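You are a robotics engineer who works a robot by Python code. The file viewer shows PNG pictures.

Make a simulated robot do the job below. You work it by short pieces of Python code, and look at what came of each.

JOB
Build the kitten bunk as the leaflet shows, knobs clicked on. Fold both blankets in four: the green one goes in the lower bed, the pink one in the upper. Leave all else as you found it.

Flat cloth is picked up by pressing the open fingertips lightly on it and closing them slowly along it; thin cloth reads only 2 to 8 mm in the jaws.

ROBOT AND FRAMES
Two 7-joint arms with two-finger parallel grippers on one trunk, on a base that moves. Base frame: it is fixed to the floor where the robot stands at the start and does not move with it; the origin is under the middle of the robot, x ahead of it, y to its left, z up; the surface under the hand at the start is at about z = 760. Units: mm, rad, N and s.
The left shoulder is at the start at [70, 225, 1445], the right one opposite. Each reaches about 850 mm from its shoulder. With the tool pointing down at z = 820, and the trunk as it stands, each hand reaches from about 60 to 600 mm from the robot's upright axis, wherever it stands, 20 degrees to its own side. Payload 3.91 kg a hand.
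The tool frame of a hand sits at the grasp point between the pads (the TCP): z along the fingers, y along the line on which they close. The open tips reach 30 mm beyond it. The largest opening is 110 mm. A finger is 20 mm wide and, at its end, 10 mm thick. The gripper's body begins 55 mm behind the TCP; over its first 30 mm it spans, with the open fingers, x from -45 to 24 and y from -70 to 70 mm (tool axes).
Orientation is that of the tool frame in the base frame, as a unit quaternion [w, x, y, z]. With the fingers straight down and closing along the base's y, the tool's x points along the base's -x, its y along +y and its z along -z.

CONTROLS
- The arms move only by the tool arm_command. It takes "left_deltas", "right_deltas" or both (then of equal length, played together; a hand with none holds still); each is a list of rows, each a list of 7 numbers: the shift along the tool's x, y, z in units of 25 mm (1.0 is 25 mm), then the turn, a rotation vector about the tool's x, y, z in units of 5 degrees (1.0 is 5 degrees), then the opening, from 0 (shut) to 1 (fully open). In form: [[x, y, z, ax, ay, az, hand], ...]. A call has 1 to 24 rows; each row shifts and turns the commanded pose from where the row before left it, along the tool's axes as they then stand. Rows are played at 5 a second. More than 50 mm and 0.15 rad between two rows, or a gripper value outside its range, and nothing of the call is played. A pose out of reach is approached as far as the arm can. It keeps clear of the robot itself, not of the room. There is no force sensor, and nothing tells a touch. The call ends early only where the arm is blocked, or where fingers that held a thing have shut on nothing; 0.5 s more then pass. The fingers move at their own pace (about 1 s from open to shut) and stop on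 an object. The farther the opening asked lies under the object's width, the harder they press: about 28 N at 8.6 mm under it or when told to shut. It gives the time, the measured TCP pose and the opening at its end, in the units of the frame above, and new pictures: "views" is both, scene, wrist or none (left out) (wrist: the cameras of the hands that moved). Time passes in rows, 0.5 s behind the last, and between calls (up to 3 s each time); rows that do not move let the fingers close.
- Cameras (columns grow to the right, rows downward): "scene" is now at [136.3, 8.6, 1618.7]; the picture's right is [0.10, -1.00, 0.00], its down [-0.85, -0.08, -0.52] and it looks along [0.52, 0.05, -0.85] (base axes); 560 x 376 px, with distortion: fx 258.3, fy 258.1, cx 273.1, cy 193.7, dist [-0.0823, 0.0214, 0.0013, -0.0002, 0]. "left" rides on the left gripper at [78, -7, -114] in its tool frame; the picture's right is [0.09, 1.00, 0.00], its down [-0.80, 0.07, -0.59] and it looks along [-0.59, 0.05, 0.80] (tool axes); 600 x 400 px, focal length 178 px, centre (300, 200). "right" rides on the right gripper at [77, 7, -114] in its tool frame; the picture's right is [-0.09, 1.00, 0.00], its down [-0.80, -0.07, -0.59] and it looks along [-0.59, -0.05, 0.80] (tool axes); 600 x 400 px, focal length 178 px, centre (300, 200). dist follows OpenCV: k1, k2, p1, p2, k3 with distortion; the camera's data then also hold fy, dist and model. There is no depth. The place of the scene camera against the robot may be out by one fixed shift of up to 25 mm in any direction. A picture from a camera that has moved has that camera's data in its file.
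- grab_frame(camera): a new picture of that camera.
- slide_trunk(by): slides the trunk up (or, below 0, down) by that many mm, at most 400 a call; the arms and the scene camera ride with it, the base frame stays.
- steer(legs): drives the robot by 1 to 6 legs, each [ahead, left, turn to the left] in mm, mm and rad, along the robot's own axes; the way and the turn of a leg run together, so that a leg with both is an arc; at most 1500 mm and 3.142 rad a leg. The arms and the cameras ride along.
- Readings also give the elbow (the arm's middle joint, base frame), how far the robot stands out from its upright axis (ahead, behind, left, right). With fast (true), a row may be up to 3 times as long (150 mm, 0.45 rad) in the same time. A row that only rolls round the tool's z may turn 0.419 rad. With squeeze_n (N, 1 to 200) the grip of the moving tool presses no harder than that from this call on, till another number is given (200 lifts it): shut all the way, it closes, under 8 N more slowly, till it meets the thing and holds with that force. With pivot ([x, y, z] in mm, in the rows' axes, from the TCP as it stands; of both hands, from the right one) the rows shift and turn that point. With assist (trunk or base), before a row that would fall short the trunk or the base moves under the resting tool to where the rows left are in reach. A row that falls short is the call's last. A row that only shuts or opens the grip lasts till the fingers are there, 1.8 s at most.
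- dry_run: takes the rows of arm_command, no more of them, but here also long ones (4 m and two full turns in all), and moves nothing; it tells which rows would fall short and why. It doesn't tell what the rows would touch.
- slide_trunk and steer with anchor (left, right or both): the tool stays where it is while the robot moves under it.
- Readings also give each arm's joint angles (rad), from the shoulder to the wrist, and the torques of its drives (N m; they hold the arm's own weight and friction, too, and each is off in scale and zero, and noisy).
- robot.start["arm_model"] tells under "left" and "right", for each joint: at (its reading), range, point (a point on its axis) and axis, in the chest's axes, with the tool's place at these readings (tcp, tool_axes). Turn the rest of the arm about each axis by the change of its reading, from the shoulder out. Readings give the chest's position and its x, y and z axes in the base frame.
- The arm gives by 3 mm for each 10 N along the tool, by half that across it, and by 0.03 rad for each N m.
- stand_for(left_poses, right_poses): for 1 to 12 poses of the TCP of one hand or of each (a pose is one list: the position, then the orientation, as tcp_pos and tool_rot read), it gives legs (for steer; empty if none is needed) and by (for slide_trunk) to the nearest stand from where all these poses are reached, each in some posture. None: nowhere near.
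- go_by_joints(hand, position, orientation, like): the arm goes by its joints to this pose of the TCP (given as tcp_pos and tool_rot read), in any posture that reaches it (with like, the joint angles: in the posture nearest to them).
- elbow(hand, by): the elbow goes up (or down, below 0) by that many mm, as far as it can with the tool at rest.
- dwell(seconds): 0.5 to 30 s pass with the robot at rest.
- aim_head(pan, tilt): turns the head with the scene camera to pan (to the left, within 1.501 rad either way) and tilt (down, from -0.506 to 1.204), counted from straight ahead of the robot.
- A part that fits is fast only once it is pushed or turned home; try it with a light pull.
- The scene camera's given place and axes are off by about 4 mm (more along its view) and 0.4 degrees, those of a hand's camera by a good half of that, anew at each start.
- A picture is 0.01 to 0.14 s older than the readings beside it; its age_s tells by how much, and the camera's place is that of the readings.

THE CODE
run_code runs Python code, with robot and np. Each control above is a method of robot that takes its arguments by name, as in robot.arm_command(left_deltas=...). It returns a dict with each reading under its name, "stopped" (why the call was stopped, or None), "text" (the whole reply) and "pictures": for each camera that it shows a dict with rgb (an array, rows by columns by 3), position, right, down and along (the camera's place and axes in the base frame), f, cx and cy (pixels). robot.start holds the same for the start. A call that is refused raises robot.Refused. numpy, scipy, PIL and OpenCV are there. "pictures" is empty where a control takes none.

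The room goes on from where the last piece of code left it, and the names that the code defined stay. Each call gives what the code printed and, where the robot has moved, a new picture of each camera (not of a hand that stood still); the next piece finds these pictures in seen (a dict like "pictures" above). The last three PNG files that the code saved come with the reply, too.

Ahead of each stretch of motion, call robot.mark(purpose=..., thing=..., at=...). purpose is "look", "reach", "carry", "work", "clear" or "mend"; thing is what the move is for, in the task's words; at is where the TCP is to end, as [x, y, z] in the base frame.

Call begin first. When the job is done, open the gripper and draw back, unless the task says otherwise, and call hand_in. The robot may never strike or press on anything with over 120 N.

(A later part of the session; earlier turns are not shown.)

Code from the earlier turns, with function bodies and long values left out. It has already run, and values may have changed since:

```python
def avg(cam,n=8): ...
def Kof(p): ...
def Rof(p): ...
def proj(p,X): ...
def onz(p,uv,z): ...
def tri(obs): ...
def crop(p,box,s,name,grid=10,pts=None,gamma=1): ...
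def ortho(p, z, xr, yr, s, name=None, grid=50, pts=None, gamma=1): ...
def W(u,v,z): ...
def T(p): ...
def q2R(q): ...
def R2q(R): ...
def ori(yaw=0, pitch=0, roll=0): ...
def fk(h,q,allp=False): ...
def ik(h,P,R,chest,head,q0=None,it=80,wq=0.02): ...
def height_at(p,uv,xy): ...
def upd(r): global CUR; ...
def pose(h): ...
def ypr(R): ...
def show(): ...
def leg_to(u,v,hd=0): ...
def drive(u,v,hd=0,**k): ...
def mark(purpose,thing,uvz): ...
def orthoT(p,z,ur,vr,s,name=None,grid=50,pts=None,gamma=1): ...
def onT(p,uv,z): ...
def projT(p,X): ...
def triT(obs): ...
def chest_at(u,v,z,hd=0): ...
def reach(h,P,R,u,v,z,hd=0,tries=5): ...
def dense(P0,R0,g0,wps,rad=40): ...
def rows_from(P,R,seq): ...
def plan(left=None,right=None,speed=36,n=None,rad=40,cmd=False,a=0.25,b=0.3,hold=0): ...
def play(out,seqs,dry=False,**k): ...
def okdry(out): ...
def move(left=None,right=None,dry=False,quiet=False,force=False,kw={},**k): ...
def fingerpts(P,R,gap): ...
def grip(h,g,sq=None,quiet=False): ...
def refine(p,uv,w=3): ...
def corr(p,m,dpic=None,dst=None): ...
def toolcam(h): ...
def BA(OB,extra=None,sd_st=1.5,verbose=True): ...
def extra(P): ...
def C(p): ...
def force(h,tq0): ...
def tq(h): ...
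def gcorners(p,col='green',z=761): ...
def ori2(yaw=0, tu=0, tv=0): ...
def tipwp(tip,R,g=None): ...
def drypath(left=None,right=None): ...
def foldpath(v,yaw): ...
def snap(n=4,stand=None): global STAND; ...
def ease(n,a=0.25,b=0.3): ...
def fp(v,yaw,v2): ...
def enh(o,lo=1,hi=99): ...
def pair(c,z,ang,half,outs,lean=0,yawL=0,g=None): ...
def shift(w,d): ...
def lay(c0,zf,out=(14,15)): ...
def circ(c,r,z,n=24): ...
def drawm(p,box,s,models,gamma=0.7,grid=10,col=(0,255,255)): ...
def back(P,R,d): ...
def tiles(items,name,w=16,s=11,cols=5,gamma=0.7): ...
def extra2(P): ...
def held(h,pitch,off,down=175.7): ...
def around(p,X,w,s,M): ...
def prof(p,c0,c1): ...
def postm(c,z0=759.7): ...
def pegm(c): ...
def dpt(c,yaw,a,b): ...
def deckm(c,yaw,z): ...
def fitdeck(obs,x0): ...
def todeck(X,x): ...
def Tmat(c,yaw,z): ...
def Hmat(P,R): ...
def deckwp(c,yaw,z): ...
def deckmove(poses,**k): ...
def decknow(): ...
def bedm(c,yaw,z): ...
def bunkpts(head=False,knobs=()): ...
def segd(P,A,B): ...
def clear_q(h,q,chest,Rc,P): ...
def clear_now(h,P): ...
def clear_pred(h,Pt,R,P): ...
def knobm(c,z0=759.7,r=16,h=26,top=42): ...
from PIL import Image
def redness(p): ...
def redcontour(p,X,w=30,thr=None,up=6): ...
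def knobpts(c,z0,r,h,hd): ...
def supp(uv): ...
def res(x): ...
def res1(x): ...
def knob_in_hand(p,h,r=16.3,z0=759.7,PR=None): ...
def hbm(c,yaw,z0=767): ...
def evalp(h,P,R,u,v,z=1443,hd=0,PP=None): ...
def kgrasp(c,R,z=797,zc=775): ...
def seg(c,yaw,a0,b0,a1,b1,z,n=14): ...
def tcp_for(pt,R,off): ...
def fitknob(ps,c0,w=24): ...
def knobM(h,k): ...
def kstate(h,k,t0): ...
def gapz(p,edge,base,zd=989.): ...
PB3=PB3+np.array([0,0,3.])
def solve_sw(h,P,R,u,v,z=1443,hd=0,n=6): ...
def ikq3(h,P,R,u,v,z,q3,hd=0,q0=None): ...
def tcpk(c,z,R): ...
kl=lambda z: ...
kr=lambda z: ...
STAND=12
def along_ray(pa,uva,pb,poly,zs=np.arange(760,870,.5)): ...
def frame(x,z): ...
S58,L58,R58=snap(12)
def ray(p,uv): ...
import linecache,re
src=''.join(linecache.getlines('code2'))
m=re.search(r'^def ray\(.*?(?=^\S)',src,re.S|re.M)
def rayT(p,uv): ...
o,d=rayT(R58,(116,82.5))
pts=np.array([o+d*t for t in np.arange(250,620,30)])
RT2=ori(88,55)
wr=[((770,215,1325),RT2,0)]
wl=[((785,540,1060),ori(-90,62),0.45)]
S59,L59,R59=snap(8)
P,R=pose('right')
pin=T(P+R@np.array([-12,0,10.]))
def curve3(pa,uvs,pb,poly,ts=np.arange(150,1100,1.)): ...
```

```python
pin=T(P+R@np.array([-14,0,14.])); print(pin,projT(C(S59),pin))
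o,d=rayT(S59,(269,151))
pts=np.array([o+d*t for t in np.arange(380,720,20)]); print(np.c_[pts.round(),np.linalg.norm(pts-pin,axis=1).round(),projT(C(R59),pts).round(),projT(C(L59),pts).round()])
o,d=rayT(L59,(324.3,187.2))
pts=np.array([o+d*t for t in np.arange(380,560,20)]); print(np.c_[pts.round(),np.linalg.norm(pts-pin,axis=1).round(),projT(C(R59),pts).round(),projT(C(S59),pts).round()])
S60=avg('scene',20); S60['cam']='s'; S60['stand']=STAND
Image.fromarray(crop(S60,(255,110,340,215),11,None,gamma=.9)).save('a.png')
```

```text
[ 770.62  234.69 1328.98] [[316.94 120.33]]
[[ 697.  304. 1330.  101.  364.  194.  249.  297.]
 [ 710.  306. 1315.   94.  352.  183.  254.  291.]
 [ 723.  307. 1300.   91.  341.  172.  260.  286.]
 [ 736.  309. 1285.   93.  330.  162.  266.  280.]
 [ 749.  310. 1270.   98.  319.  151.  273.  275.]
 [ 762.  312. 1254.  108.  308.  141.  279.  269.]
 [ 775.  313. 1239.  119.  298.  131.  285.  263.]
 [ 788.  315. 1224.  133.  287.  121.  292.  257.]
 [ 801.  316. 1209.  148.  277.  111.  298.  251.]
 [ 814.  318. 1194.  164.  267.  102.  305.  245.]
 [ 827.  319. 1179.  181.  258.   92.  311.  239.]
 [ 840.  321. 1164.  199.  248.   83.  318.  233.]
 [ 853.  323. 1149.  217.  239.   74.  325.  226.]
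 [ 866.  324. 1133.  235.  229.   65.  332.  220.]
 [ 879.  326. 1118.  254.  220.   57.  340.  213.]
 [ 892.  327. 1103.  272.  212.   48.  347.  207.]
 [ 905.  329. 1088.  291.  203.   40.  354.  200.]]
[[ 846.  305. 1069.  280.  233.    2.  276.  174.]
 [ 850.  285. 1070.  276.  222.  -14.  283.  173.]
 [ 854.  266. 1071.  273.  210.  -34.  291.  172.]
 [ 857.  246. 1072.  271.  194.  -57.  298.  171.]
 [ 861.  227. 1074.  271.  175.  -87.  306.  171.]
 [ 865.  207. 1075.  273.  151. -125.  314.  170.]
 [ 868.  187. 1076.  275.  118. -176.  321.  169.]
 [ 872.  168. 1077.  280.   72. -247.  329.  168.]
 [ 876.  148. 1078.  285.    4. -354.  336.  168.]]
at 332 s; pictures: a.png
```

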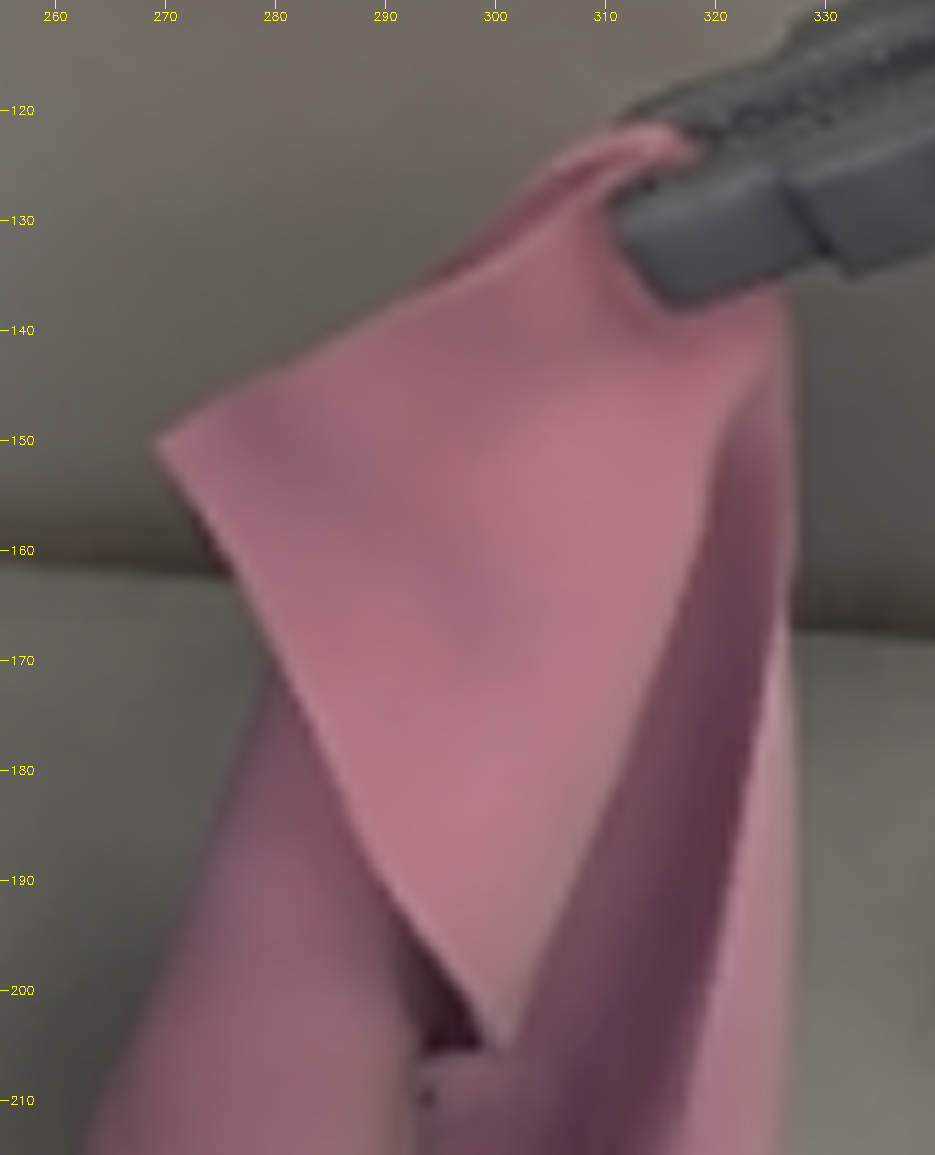

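```python
K1=np.array([765,312,1250.]); RL1=ori(-90,72)
mark('reach','pink blanket',K1)
move(left=[((775,480,1220),ori(-90,68),0.45),(back(K1,RL1,105),RL1,0.45)],speed=32)
S61,L61,R61=snap(8)
Image.fromarray(drawm(L61,(235,70,365,225),7,[K1[None]],gamma=.6)).save('b.png')
Image.fromarray(crop(S61,(215,100,345,215),8,None,gamma=.9)).save('a.png')
```

```text
rows 11
t 334.3 stopped None base uv [311.48 255.77] head -0.02 chest z 1442.2 out [510.0, 260.0, 580.0, 540.0]
  left [ 765.42  413.14 1283.4 ] ypr [-88.44  72.29  -1.35] gap 50.0 elb [ 464.02  767.94 1408.  ] q [ 1.1   1.33 -1.21  1.92 -0.62  0.85  0.95] tq [ 9.18  3.38 11.23  0.69  1.41  0.29  0.04]
  right [ 769.99  214.98 1325.7 ] ypr [88.05 54.72 -0.19] gap 6.2 elb [ 562.64 -202.85 1393.  ] q [ 1.25  0.95 -1.02  1.99 -1.04  0.39  1.19] tq [13.43  1.71  8.08  0.53  1.56  0.36  0.01]
at 334 s; pictures: scene, left, b.png, a.png
```

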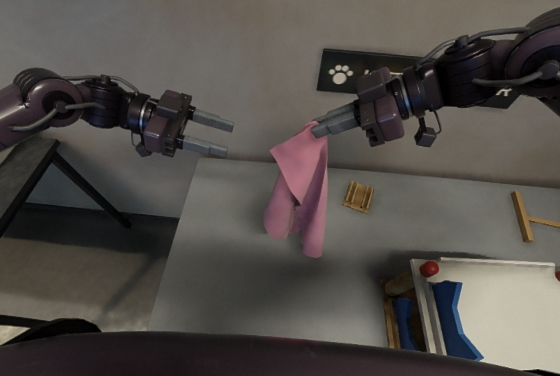

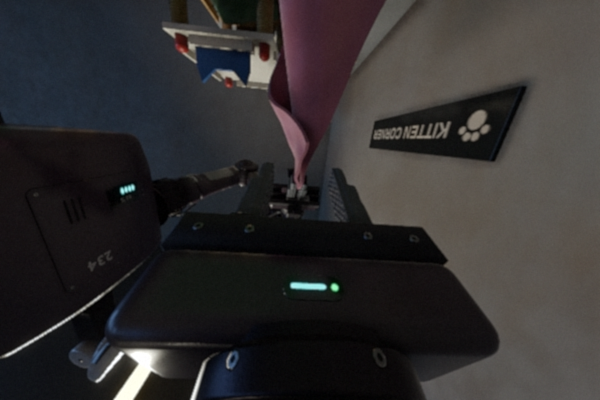

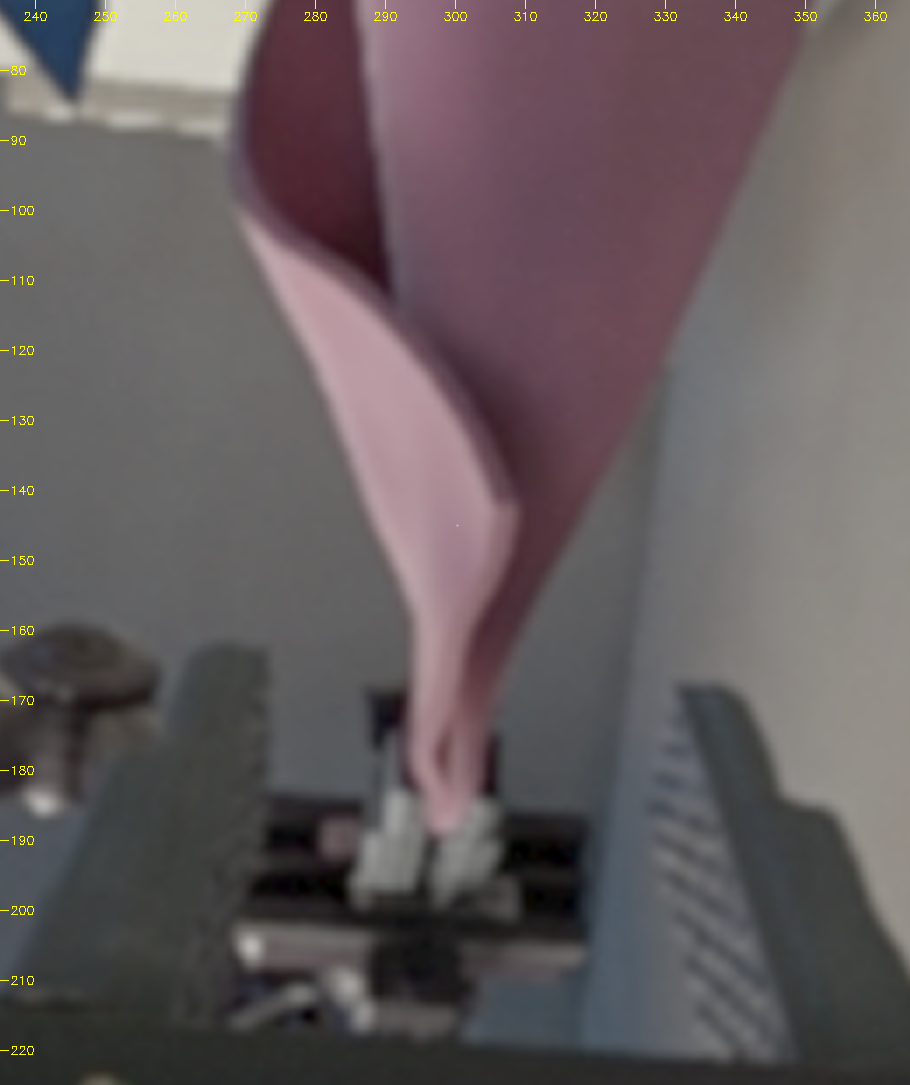

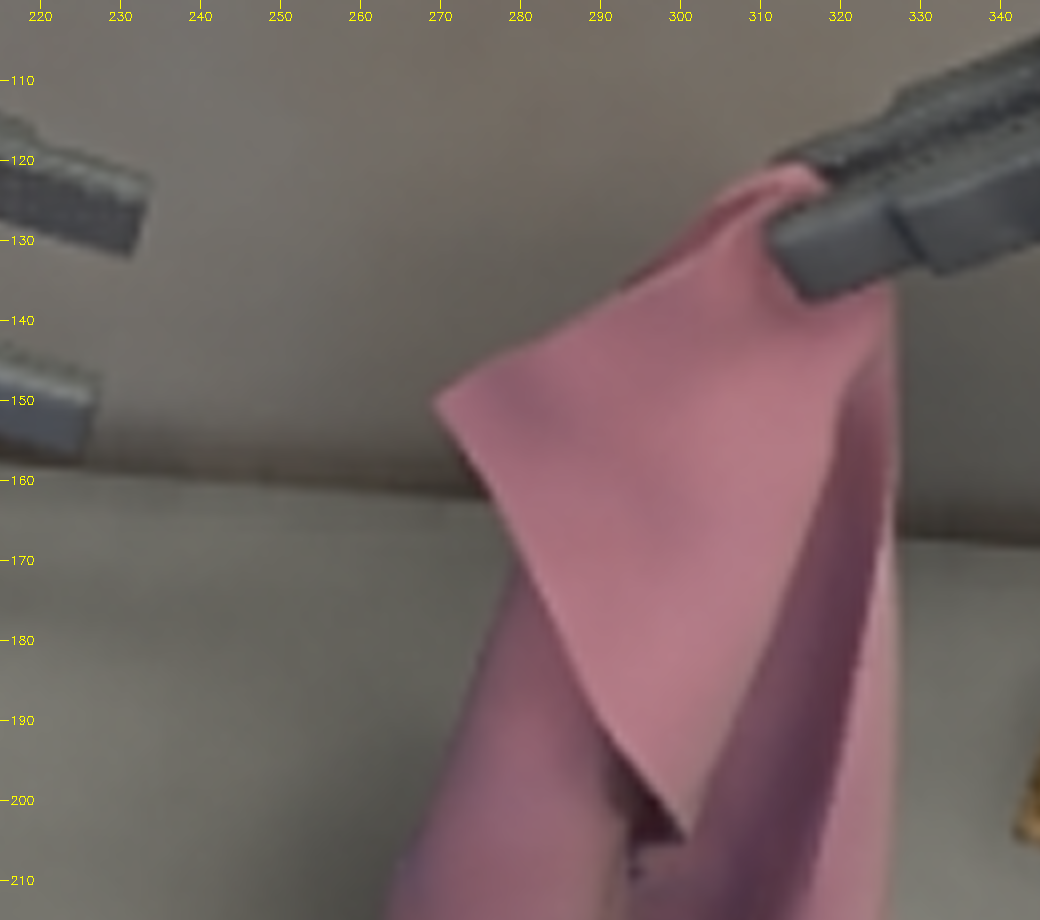

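```python
K1,e=triT([(C(L61),(307.5,142.3)),(C(S61),(269,150.3))]); print(K1,e)
h1=curve3(S61,[(275,146.5),(282,143),(292,137),(302,130.5)],L61,[(307.5,142.3),(306,150),(301,159),(297,168),(295,178)]); print(h1.round(1))
h2=curve3(S61,[(274,158),(280,170),(286,183),(292,194),(299,204)],L61,[(307.5,142.3),(302,131),(295,119),(285,109),(275,103),(269,97),(269,85)]); print(h2.round(1))
d1=h1[1,:3]-K1; d2=h2[1,:3]-K1; d1/=np.linalg.norm(d1); d2/=np.linalg.norm(d2); nf=np.cross(d1,d2); nf/=np.linalg.norm(nf); bis=(d1+d2)/np.linalg.norm(d1+d2)
print(d1,d2,np.degrees(np.arccos(d1@d2)),nf,bis, np.linalg.norm(K1-pin))
```

```text
[ 772.65  312.69 1245.01] [array([-0.8, -0.9]), array([ 0. , -0.8])]
[[ 773.6  301.5 1253.8    0.2]
 [ 768.6  288.6 1270.2    0.1]
 [ 764.3  271.8 1291.9    0.2]
 [ 766.3  256.2 1307.1    2.5]]
[[ 764.3  302.3 1231.4    0.3]
 [ 749.8  289.  1214.3    0.3]
 [ 729.7  275.2 1201.     0. ]
 [ 716.8  261.5 1183.4    0.1]
 [ 704.2  245.8 1168.5    8.2]]
[-0.11 -0.69  0.72] [-0.51 -0.53 -0.68] 94.02574655996355 [ 0.85 -0.44 -0.29] [-0.46 -0.89  0.03] 114.62409465417366
at 334 s; pictures: none, as the robot has not moved
```

```python
RL2=ori(-105,76); zt=T(RL2[:,2]); yt=T(RL2[:,1]); print(zt,yt)
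tK=K1-1*zt+np.array([0,0,4.])-3*yt*np.sign(yt[0])
move(left=[(tK-55*zt,RL2,0.33),(tK,RL2,0.33)],speed=18,rad=12)
S62,L62,R62=snap(6)
Image.fromarray(np.hstack([crop(L62,(250,110,350,225),7,None,gamma=.6),crop(S62,(235,105,335,220),7,None,gamma=.9)])).save('a.png')
```

```text
[-0.25 -0.94 -0.24] [ 0.97 -0.26  0.  ]
rows 10
t 337.3 stopped None base uv [311.48 255.77] head -0.02 chest z 1442.1 out [570.0, 260.0, 530.0, 540.0]
  left [ 770.6   314.42 1248.6 ] ypr [-105.55   75.75    0.4 ] gap 38.0 elb [ 558.87  712.44 1370.  ] q [ 1.16  0.94 -1.31  1.7  -0.76  0.9   0.75] tq [13.09  1.19 11.    1.12  1.06  0.41  0.09]
  right [ 769.93  214.37 1325.6 ] ypr [88.05 54.72 -0.19] gap 6.2 elb [ 562.39 -203.81 1393.  ] q [ 1.25  0.95 -1.02  1.99 -1.04  0.39  1.19] tq [13.87  1.46  8.22  0.21  1.52  0.38  0.04]
at 338 s; pictures: scene, left, a.png
```

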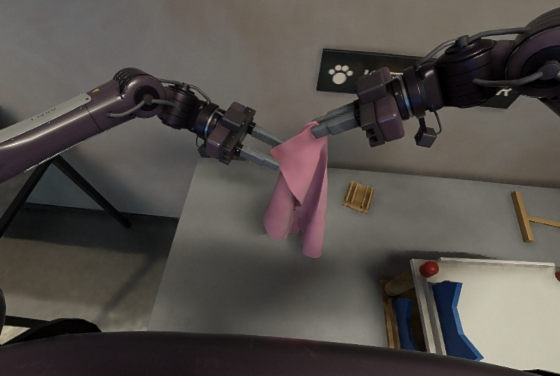

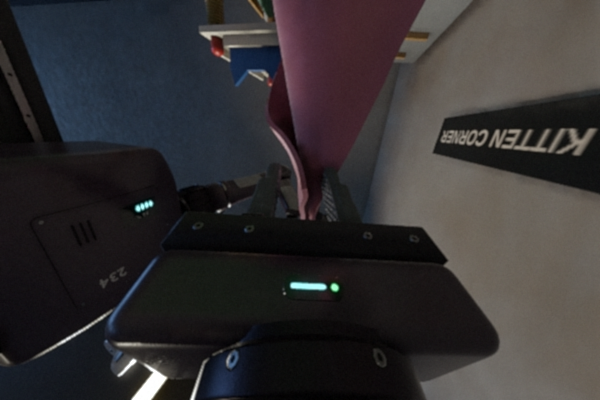

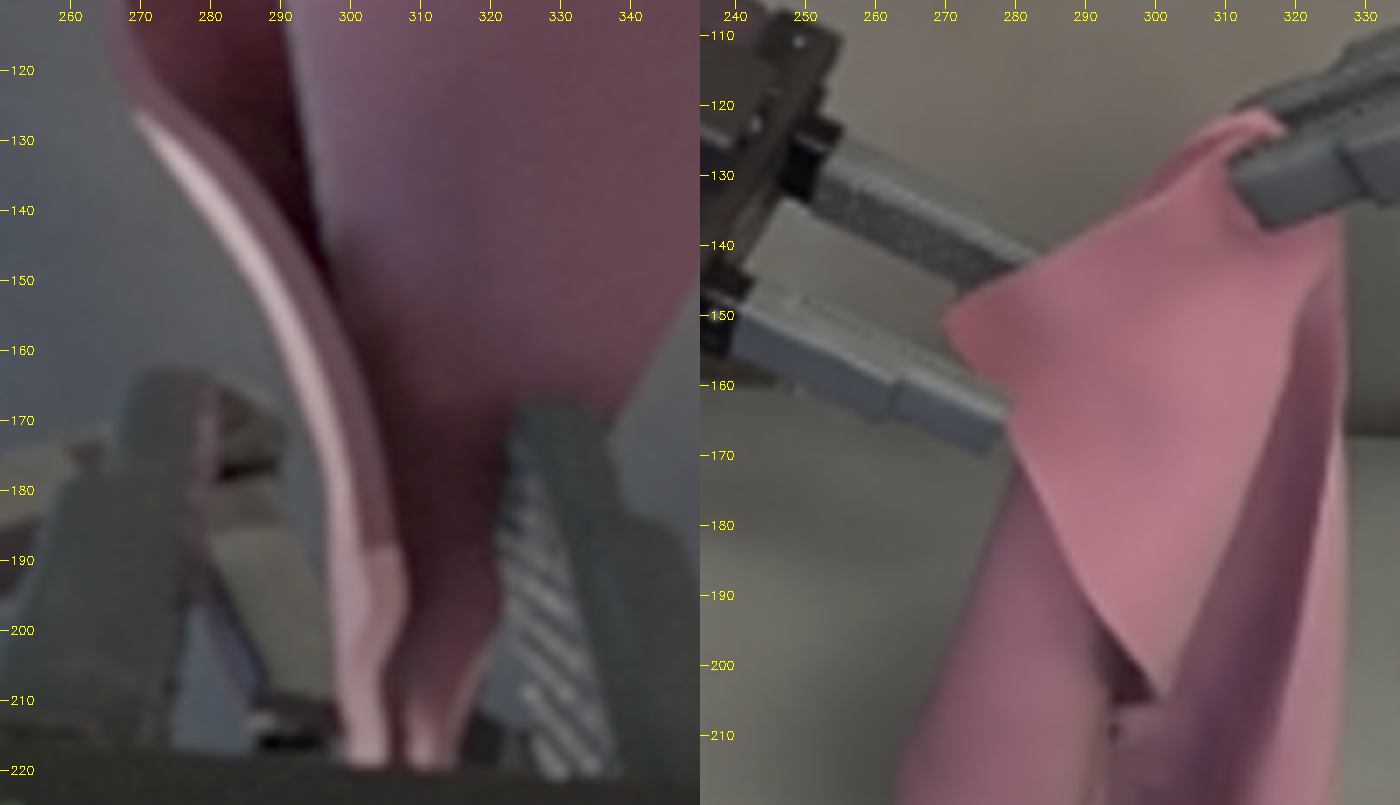

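```python
grip('left',0.0)
S63,L63,R63=snap(4)
Image.fromarray(np.hstack([crop(L63,(250,110,350,225),7,None,gamma=.6),crop(S63,(235,105,335,220),7,None,gamma=.9)])).save('a.png')
```

```text
t 339.2 stopped None base uv [311.48 255.77] head -0.02 chest z 1442.1 out [570.0, 260.0, 530.0, 540.0]
  left [ 770.14  314.23 1248.8 ] ypr [-105.6    75.64    0.34] gap 2.8 elb [ 558.87  712.44 1370.  ] q [ 1.16  0.94 -1.31  1.7  -0.76  0.9   0.75] tq [12.91  1.69 11.58  1.36  1.16  0.35  0.11]
  right [ 769.91  214.27 1325.6 ] ypr [88.05 54.72 -0.19] gap 6.2 elb [ 562.39 -203.81 1393.  ] q [ 1.25  0.95 -1.02  1.99 -1.04  0.39  1.19] tq [13.73  1.48  8.07  0.22  1.53  0.37  0.  ]
at 340 s; pictures: scene, left, a.png
```

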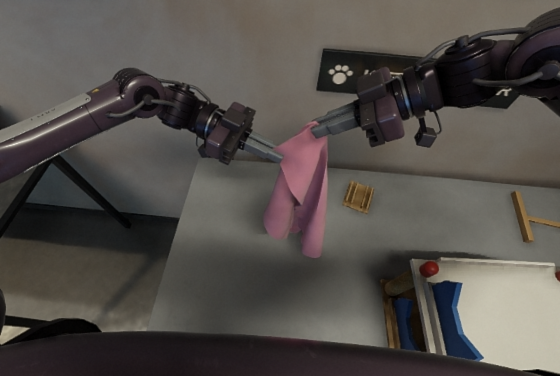

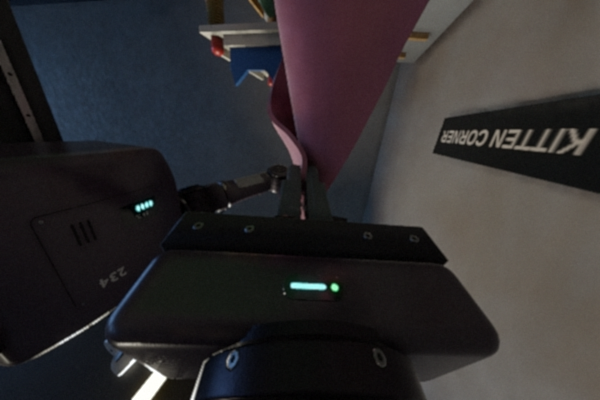

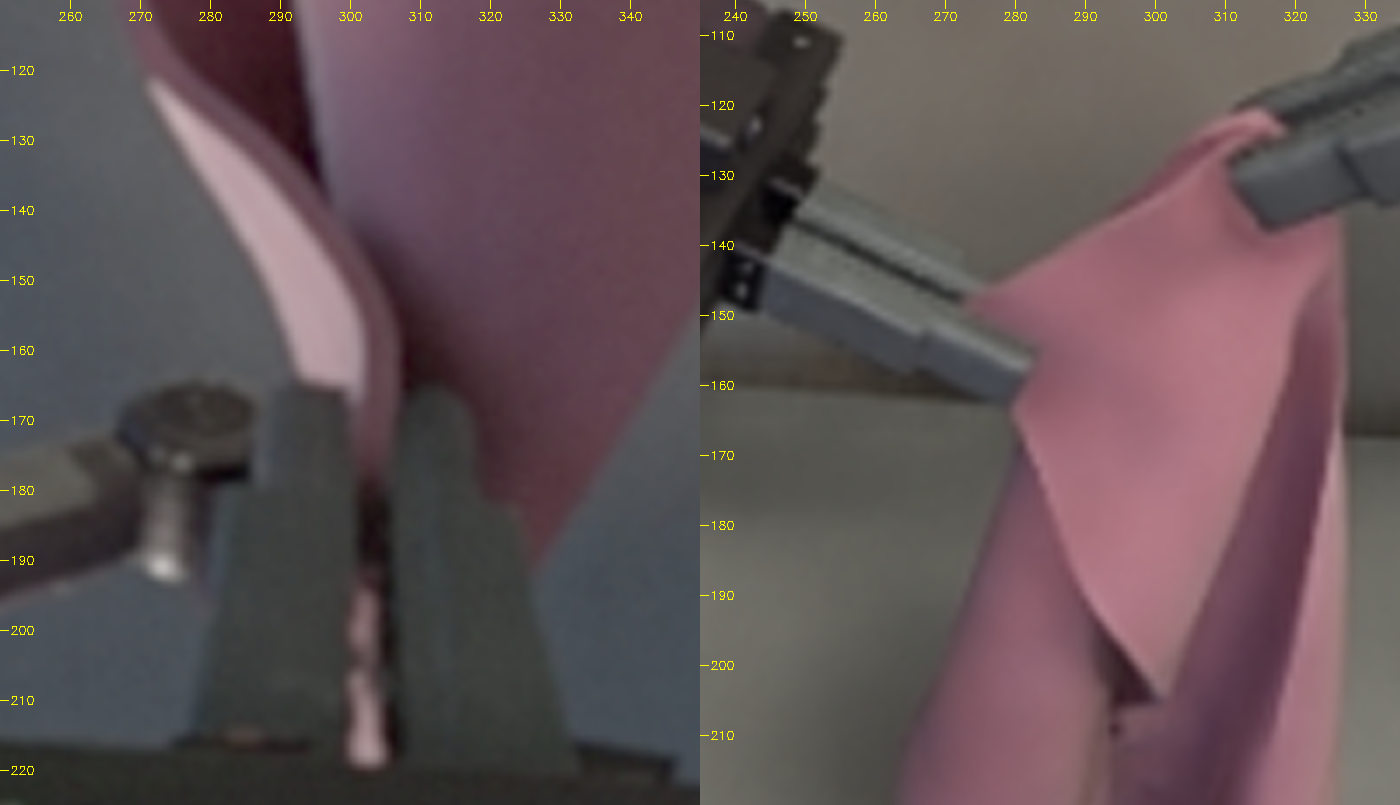

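```python
mark('work','pink blanket',(770,430,1360))
Pr=T(pose('right')[0])
move(left=[((770,335,1310),ori(-100,74),0)],right=[(Pr+[0,8,-4],RT2,0.0)],n=4,quiet=True)
grip('right',0.42,quiet=True)
RL3=ori(-92,70); RR3=ori(90,62)
wl=[((772,440,1365),RL3,0)]
wr=[((772,165,1290),RT2,0.42),((778,190,1030),RR3,0.42)]
mark('reach','pink blanket',(778,350,980))
move(left=wl,right=wr,speed=30)
upd(robot.dwell(seconds=1.0))
S64,L64,R64=snap(8)
print(clear_now('right',PB3))
Image.fromarray(crop(S64,(160,90,310,280),6,None,gamma=.8)).save('a.png')
Image.fromarray(crop(R64,(225,40,375,225),6,None,gamma=.7)).save('b.png')
```

```text
rows 14
t 346.9 stopped None base uv [311.48 255.77] head -0.02 chest z 1443.0 out [520.0, 260.0, 580.0, 500.0]
  left [ 771.99  439.13 1365.7 ] ypr [-91.85  69.7    0.14] gap 2.8 elb [ 469.11  767.61 1426.  ] q [ 1.28  1.33 -1.11  1.87 -0.87  0.96  0.98] tq [ 9.97  1.99 12.19 -0.55  1.46  0.3   0.14]
  right [ 778.28  191.11 1030.3 ] ypr [90.1  62.39 -0.04] gap 46.2 elb [ 542.79 -172.67 1292.  ] q [ 0.8   0.81 -1.32  1.47 -0.65  0.52  0.5 ] tq [13.54  3.56  6.71  3.62  0.72  0.77  0.05]
{'upper': 157, 'fore': 103, 'j5': 129, 'wrist': 136, 'body': 158, 'cam': 106}
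at 350 s; pictures: scene, right, left, a.png, b.png
```

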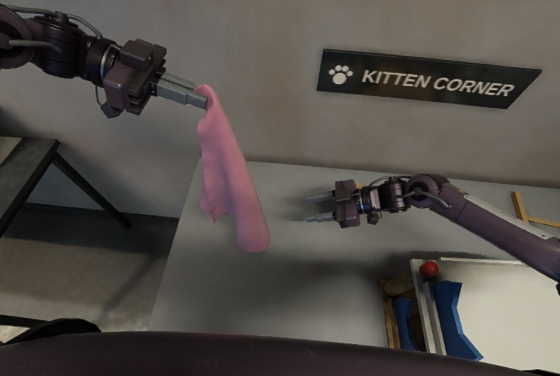

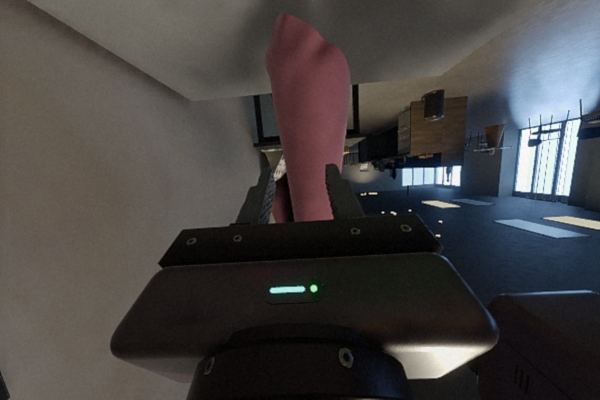

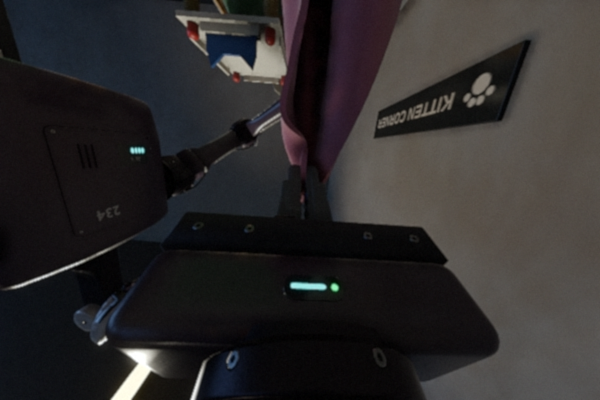

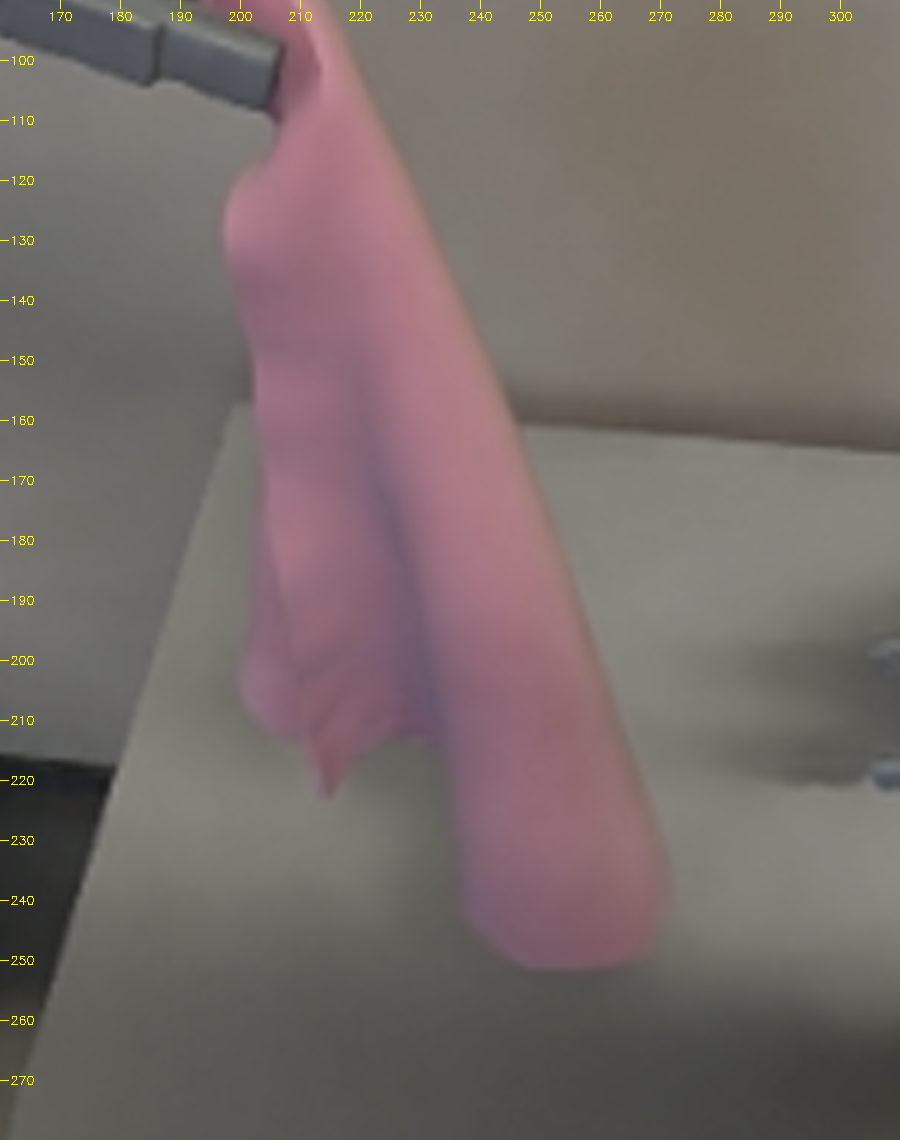

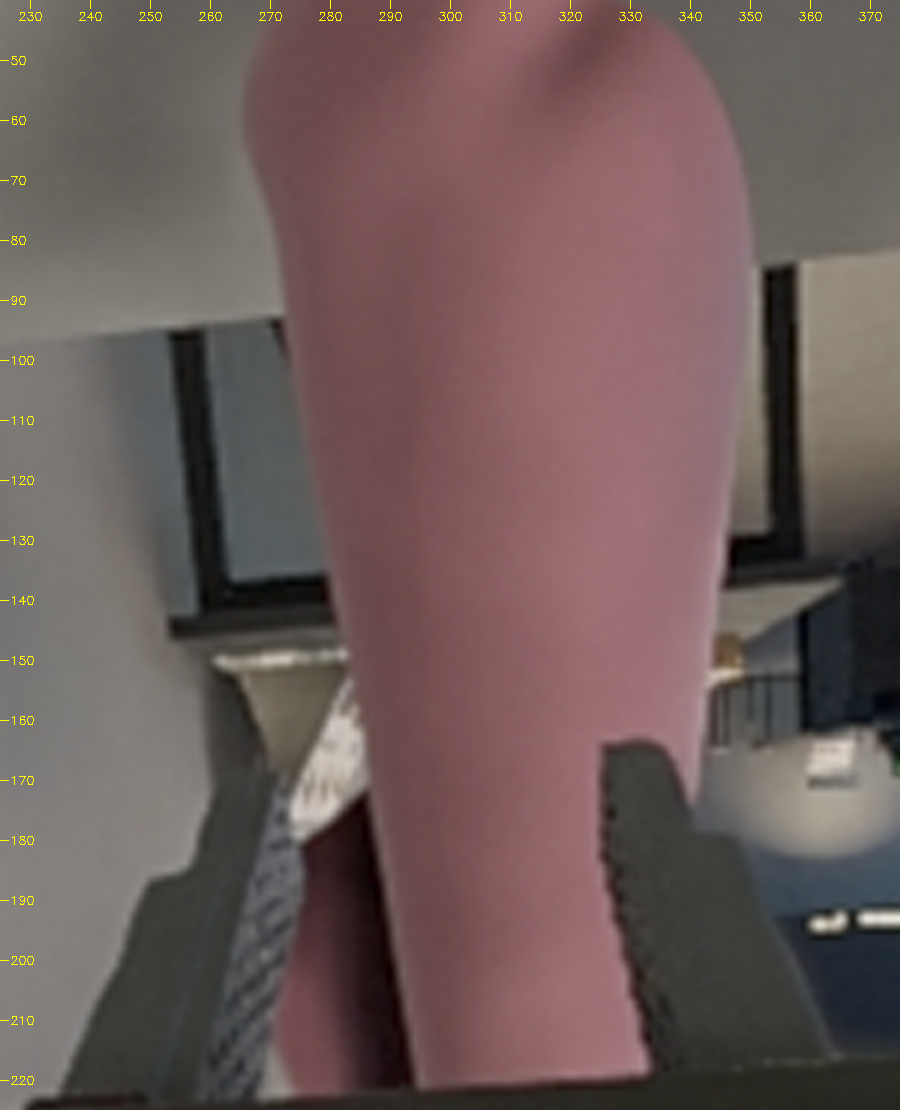

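```python
S64,L64,R64=snap(14)
Image.fromarray(crop(S64,(170,70,300,265),6,None,gamma=.8)).save('a.png')
Image.fromarray(crop(R64,(235,0,375,230),5,None,gamma=.6)).save('b.png')
Image.fromarray(crop(L64,(260,0,420,225),5,None,gamma=.5)).save('c.png')
P,R=pose('left'); pinL=T(P); print(pinL)
for nm,p,uv in(('S corner',S64,(214.5,223)),('S bottom',S64,(255,251)),('R lowest',R64,(283,14)),('R far',R64,(275,181))):
    o,d=rayT(p,uv); X=o+np.arange(200,1100,5.)[:,None]*d; dist=np.linalg.norm(X-pinL,axis=1); hz=np.linalg.norm(X[:,:2]-[772,420],axis=1); k=np.argmin(hz)
    print(nm,'closest to axis',X[k].round(),round(dist[k]),[ (L,X[np.argmin(np.abs(dist-L)+1e3*(np.arange(len(X))<np.argmin(dist)))].round().tolist()) for L in(395,460)])
```

```text
[ 771.63  439.33 1365.6 ]
S corner closest to axis [740. 467. 953.] 414 [(395, [731.0, 460.0, 975.0]), (460, [760.0, 479.0, 909.0])]
S bottom closest to axis [785. 376. 612.] 757 [(395, [654.0, 336.0, 1004.0]), (460, [681.0, 344.0, 923.0])]
R lowest closest to axis [793. 420. 729.] 637 [(395, [781.0, 210.0, 891.0]), (460, [781.0, 210.0, 891.0])]
R far closest to axis [ 836.  410. 1026.] 347 [(395, [875.0, 627.0, 1034.0]), (460, [896.0, 740.0, 1039.0])]
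at 352 s; pictures: a.png, b.png, c.png
```

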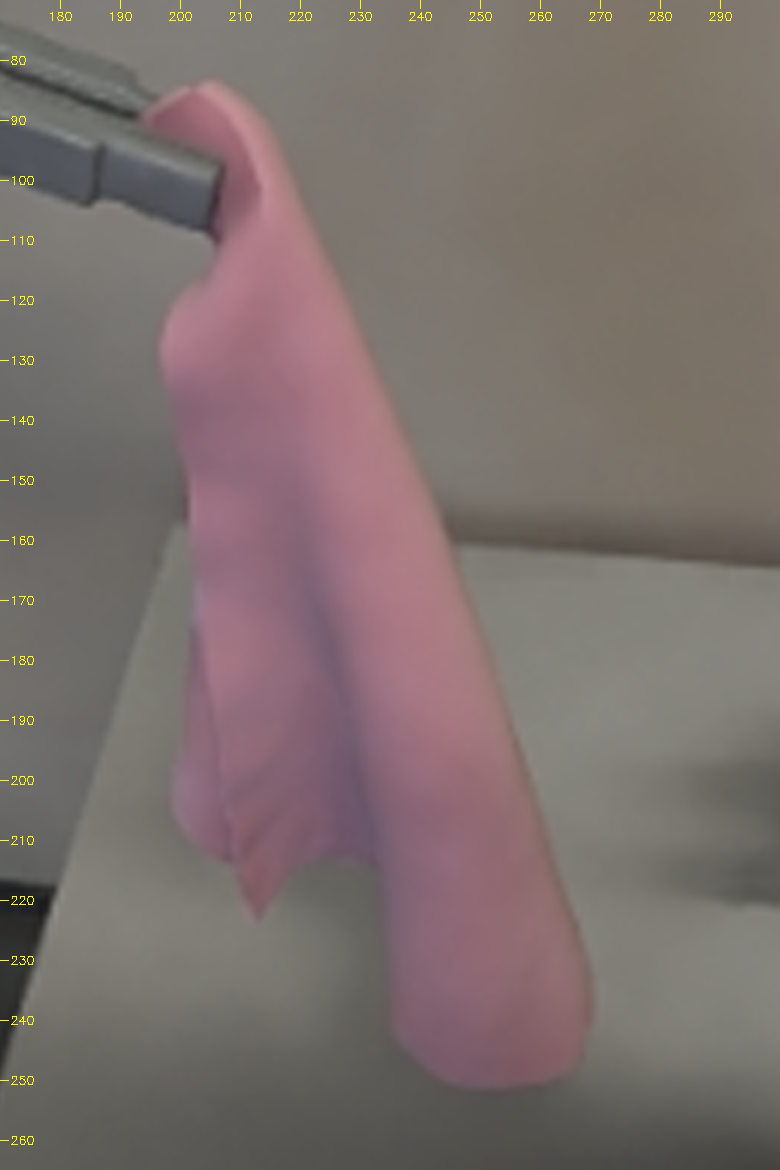

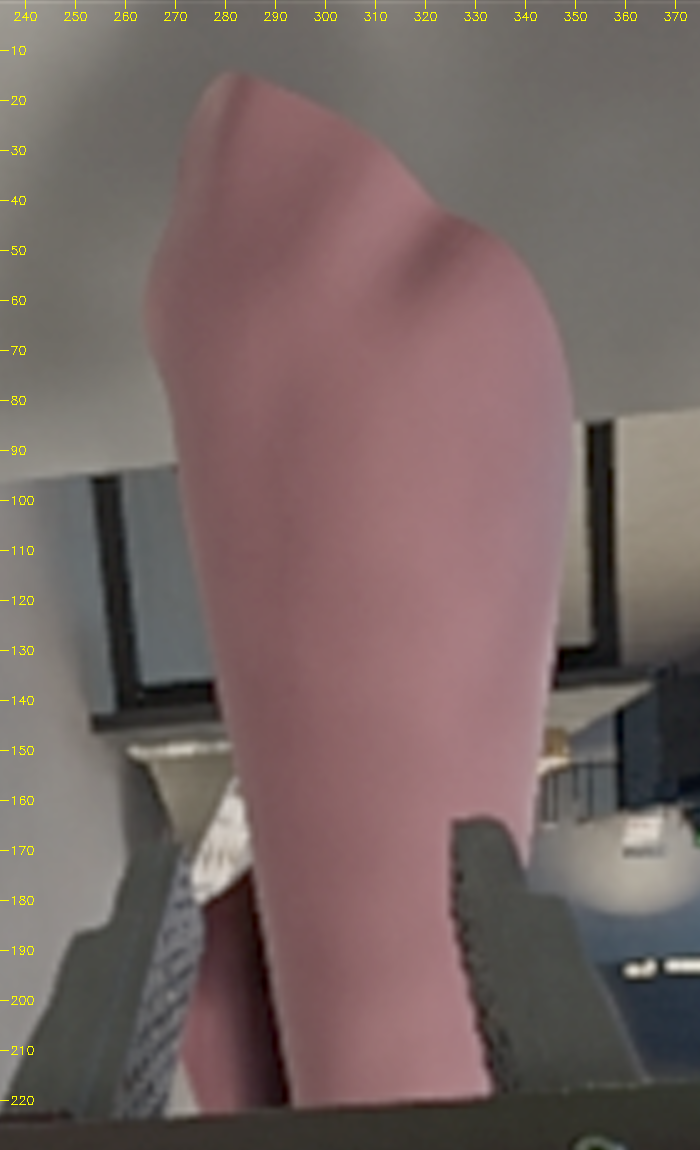

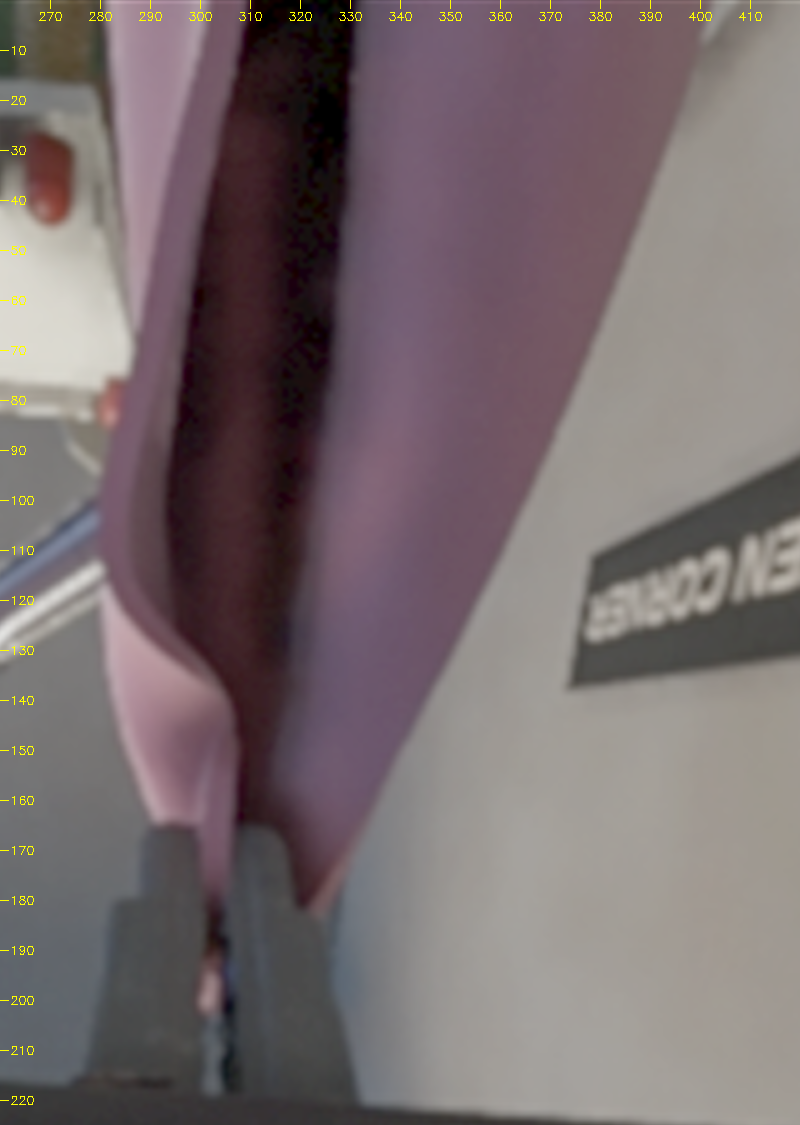

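```python
RL4=ori(-138,68); RR4=ori(132,55)
wl=[((645,385,1365),RL4,0)]
wr=[((765,225,1105),RR4,0.42)]
mark('reach','pink blanket',(680,310,1030))
move(left=wl,right=wr,n=16)
upd(robot.dwell(seconds=1.0))
S65,L65,R65=snap(10)
Image.fromarray(crop(S65,(170,100,350,310),5.5,None,gamma=.8)).save('a.png')
Image.fromarray(crop(R65,(225,0,385,225),5,None,gamma=.6)).save('b.png')
```

```text
rows 16
t 356.2 stopped None base uv [311.48 255.77] head -0.02 chest z 1443.2 out [620.0, 260.0, 540.0, 400.0]
  left [ 644.67  385.3  1365.4 ] ypr [-138.64   68.11    0.4 ] gap 2.8 elb [ 554.89  720.76 1495.  ] q [ 1.87  0.98 -1.73  1.9  -1.35  1.37  0.28] tq [11.42 -1.49 10.7  -2.1   0.48  0.6   0.12]
  right [ 764.96  225.54 1103.8 ] ypr [131.67  54.73   0.36] gap 46.2 elb [ 658.6   -69.16 1385.  ] q [ 1.38  0.41 -1.78  1.16 -1.2   0.9   0.04] tq [17.95  0.27  6.72  0.38 -0.03  0.79  0.07]
at 358 s; pictures: scene, right, left, a.png, b.png
```

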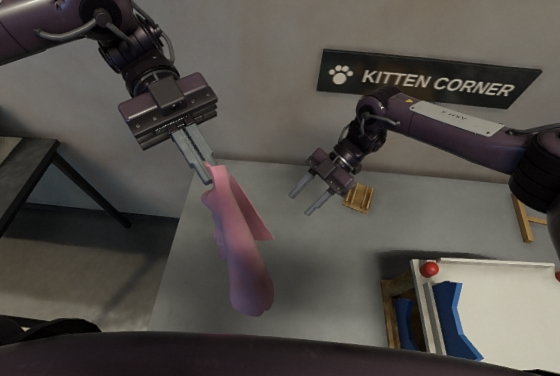

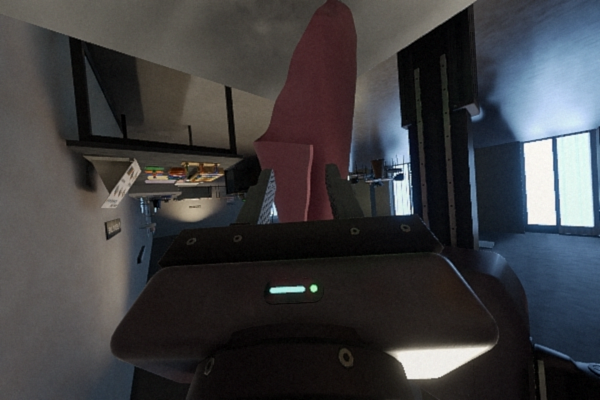

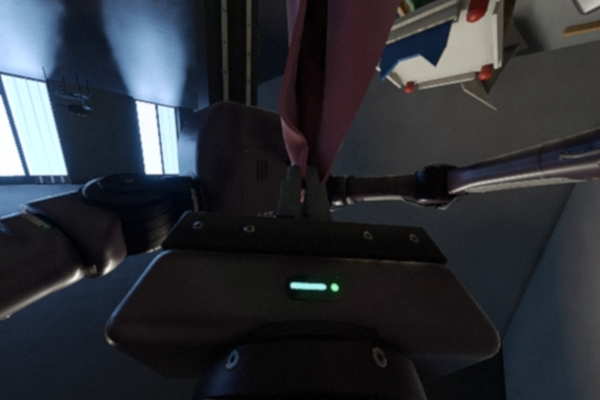

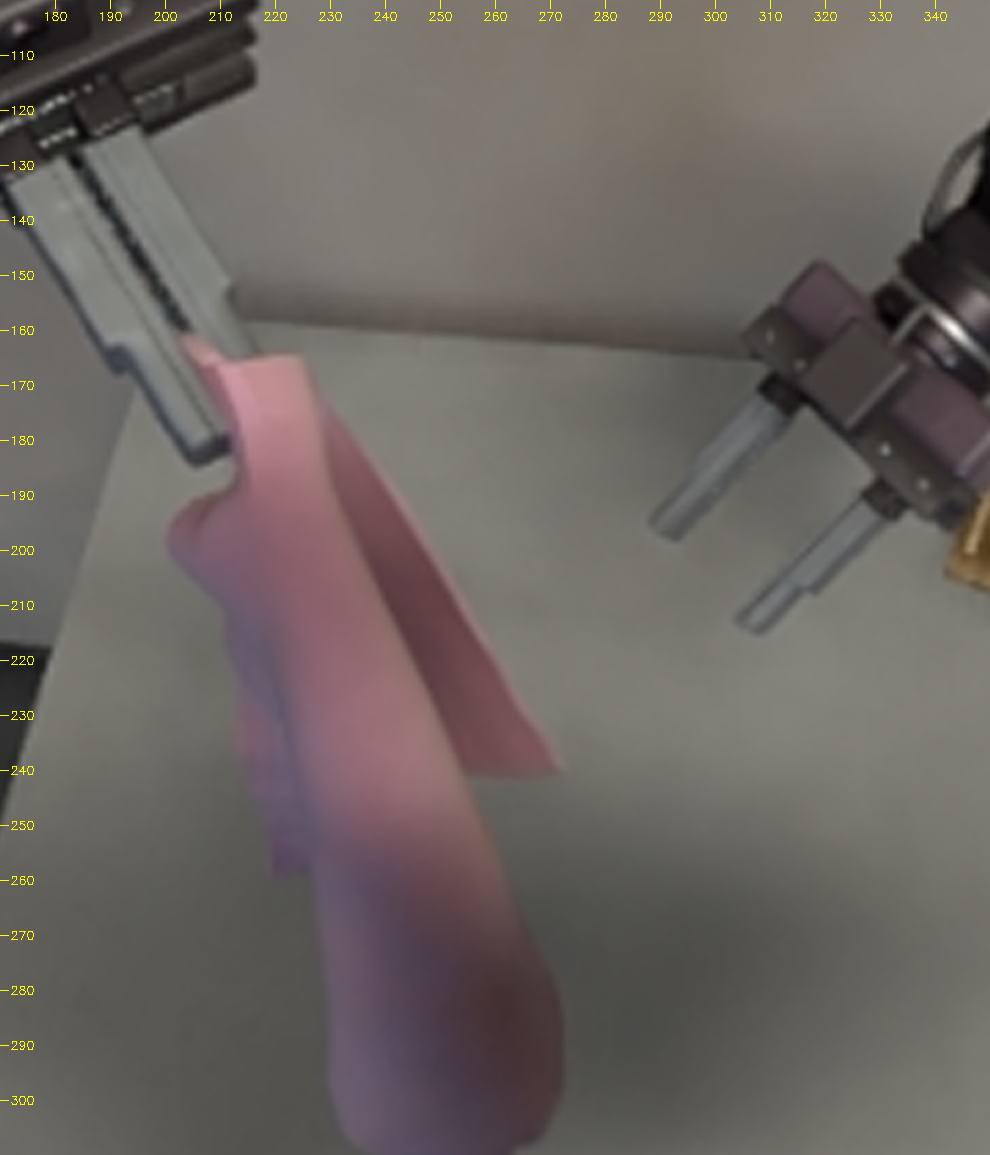

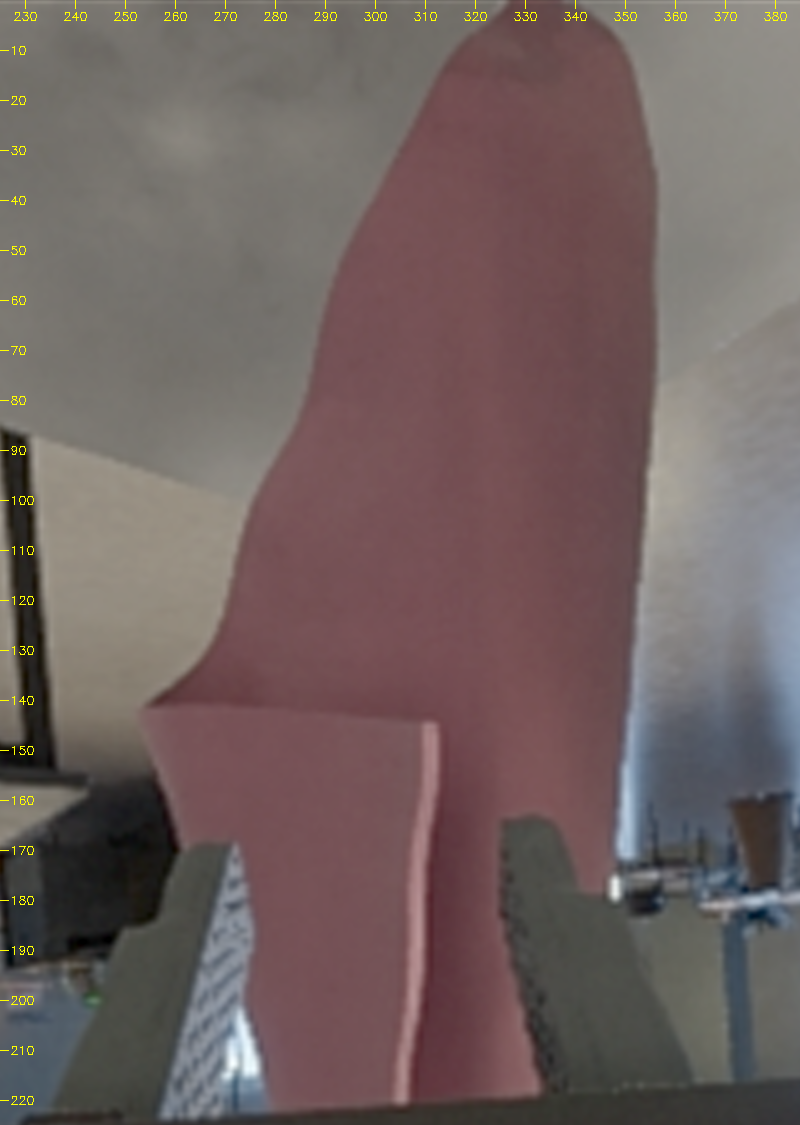

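```python
P3,e=triT([(C(R65),(311,144.5)),(C(S65),(272.3,240.3))]); print(P3,e,np.linalg.norm(P3-T(pose('left')[0])))
h1=curve3(S65,[(268,234),(263,226),(256,214),(248,200)],R65,[(311,144.5),(311,158),(308.5,175),(307.5,200),(305,220)]); print(h1.round(1))
h2=curve3(S65,[(268,241),(263,241),(258,240.8),(255,240.5)],R65,[(311,144.5),(290,143),(270,141.5),(253,141)]); print(h2.round(1))
h2b=curve3(R65,[(300,143.7),(290,143),(280,142.2)],S65,[(272.3,240.3),(263,241),(254,240.5),(235,239)]); print(h2b.round(1))
```

```text
[ 677.17  296.97 1033.25] [array([ 1. , -0.4]), array([-0.4, -0.5])] 345.2455319531484
[[ 677.5  306.  1066.1    0.1]
 [ 676.6  316.2 1110.     0.2]
 [ 685.3  330.6 1146.6    6.9]
 [ 706.1  348.8 1164.8   28.1]]
[[ 673.9  306.  1031.3    0.4]
 [ 674.3  318.2 1026.9    0.1]
 [ 675.1  330.7 1022.9    0.1]
 [ 675.9  338.3 1020.7    0.1]]
[[ 674.8  325.6 1024.5    0.1]
 [ 676.6  348.4 1017.3    0.1]
 [ 679.2  373.1 1009.3    0.2]]
at 358 s; pictures: none, as the robot has not moved
```

```python
RR5=ori(92,86); t3=np.array([676,299,1040.]); z5=T(RR5[:,2])
for P_ in(t3,t3-55*z5):
    for q3 in(-1.3,-1.7,-2.0): print(ikq3('right',P_,RR5,311.5,255.8,1443,q3))
wr=[((705,228,1060),ori(108,74),0.42),(t3-50*z5,RR5,0.42),(t3,RR5,0.42)]
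move(right=wr,speed=26,rad=20,dry=True)
```

```text
(38, array([ 0.49,  0.69, -1.3 ,  1.56, -0.35,  0.65,  0.44]), {'upper': 88, 'fore': 38, 'j5': 104, 'wrist': 136, 'body': 232, 'cam': 180})
(47, array([ 0.74,  0.71, -1.7 ,  1.57,  0.04,  0.68,  0.69]), {'upper': 123, 'fore': 47, 'j5': 101, 'wrist': 136, 'body': 232, 'cam': 180})
(56, array([ 0.93,  0.66, -2.  ,  1.56,  0.34,  0.66,  0.87]), {'upper': 136, 'fore': 56, 'j5': 96, 'wrist': 136, 'body': 232, 'cam': 180})
(25, array([ 0.5 ,  0.82, -1.3 ,  1.59, -0.35,  0.75,  0.45]), {'upper': 117, 'fore': 25, 'j5': 64, 'wrist': 88, 'body': 181, 'cam': 126})
(30, array([ 0.75,  0.84, -1.7 ,  1.61,  0.02,  0.77,  0.68]), {'upper': 155, 'fore': 30, 'j5': 59, 'wrist': 88, 'body': 181, 'cam': 126})
(33, array([ 0.94,  0.8 , -2.  ,  1.6 ,  0.31,  0.76,  0.85]), {'upper': 165, 'fore': 33, 'j5': 53, 'wrist': 88, 'body': 181, 'cam': 126})
rows 16 every row is in reach
at 358 s; pictures: scene
```

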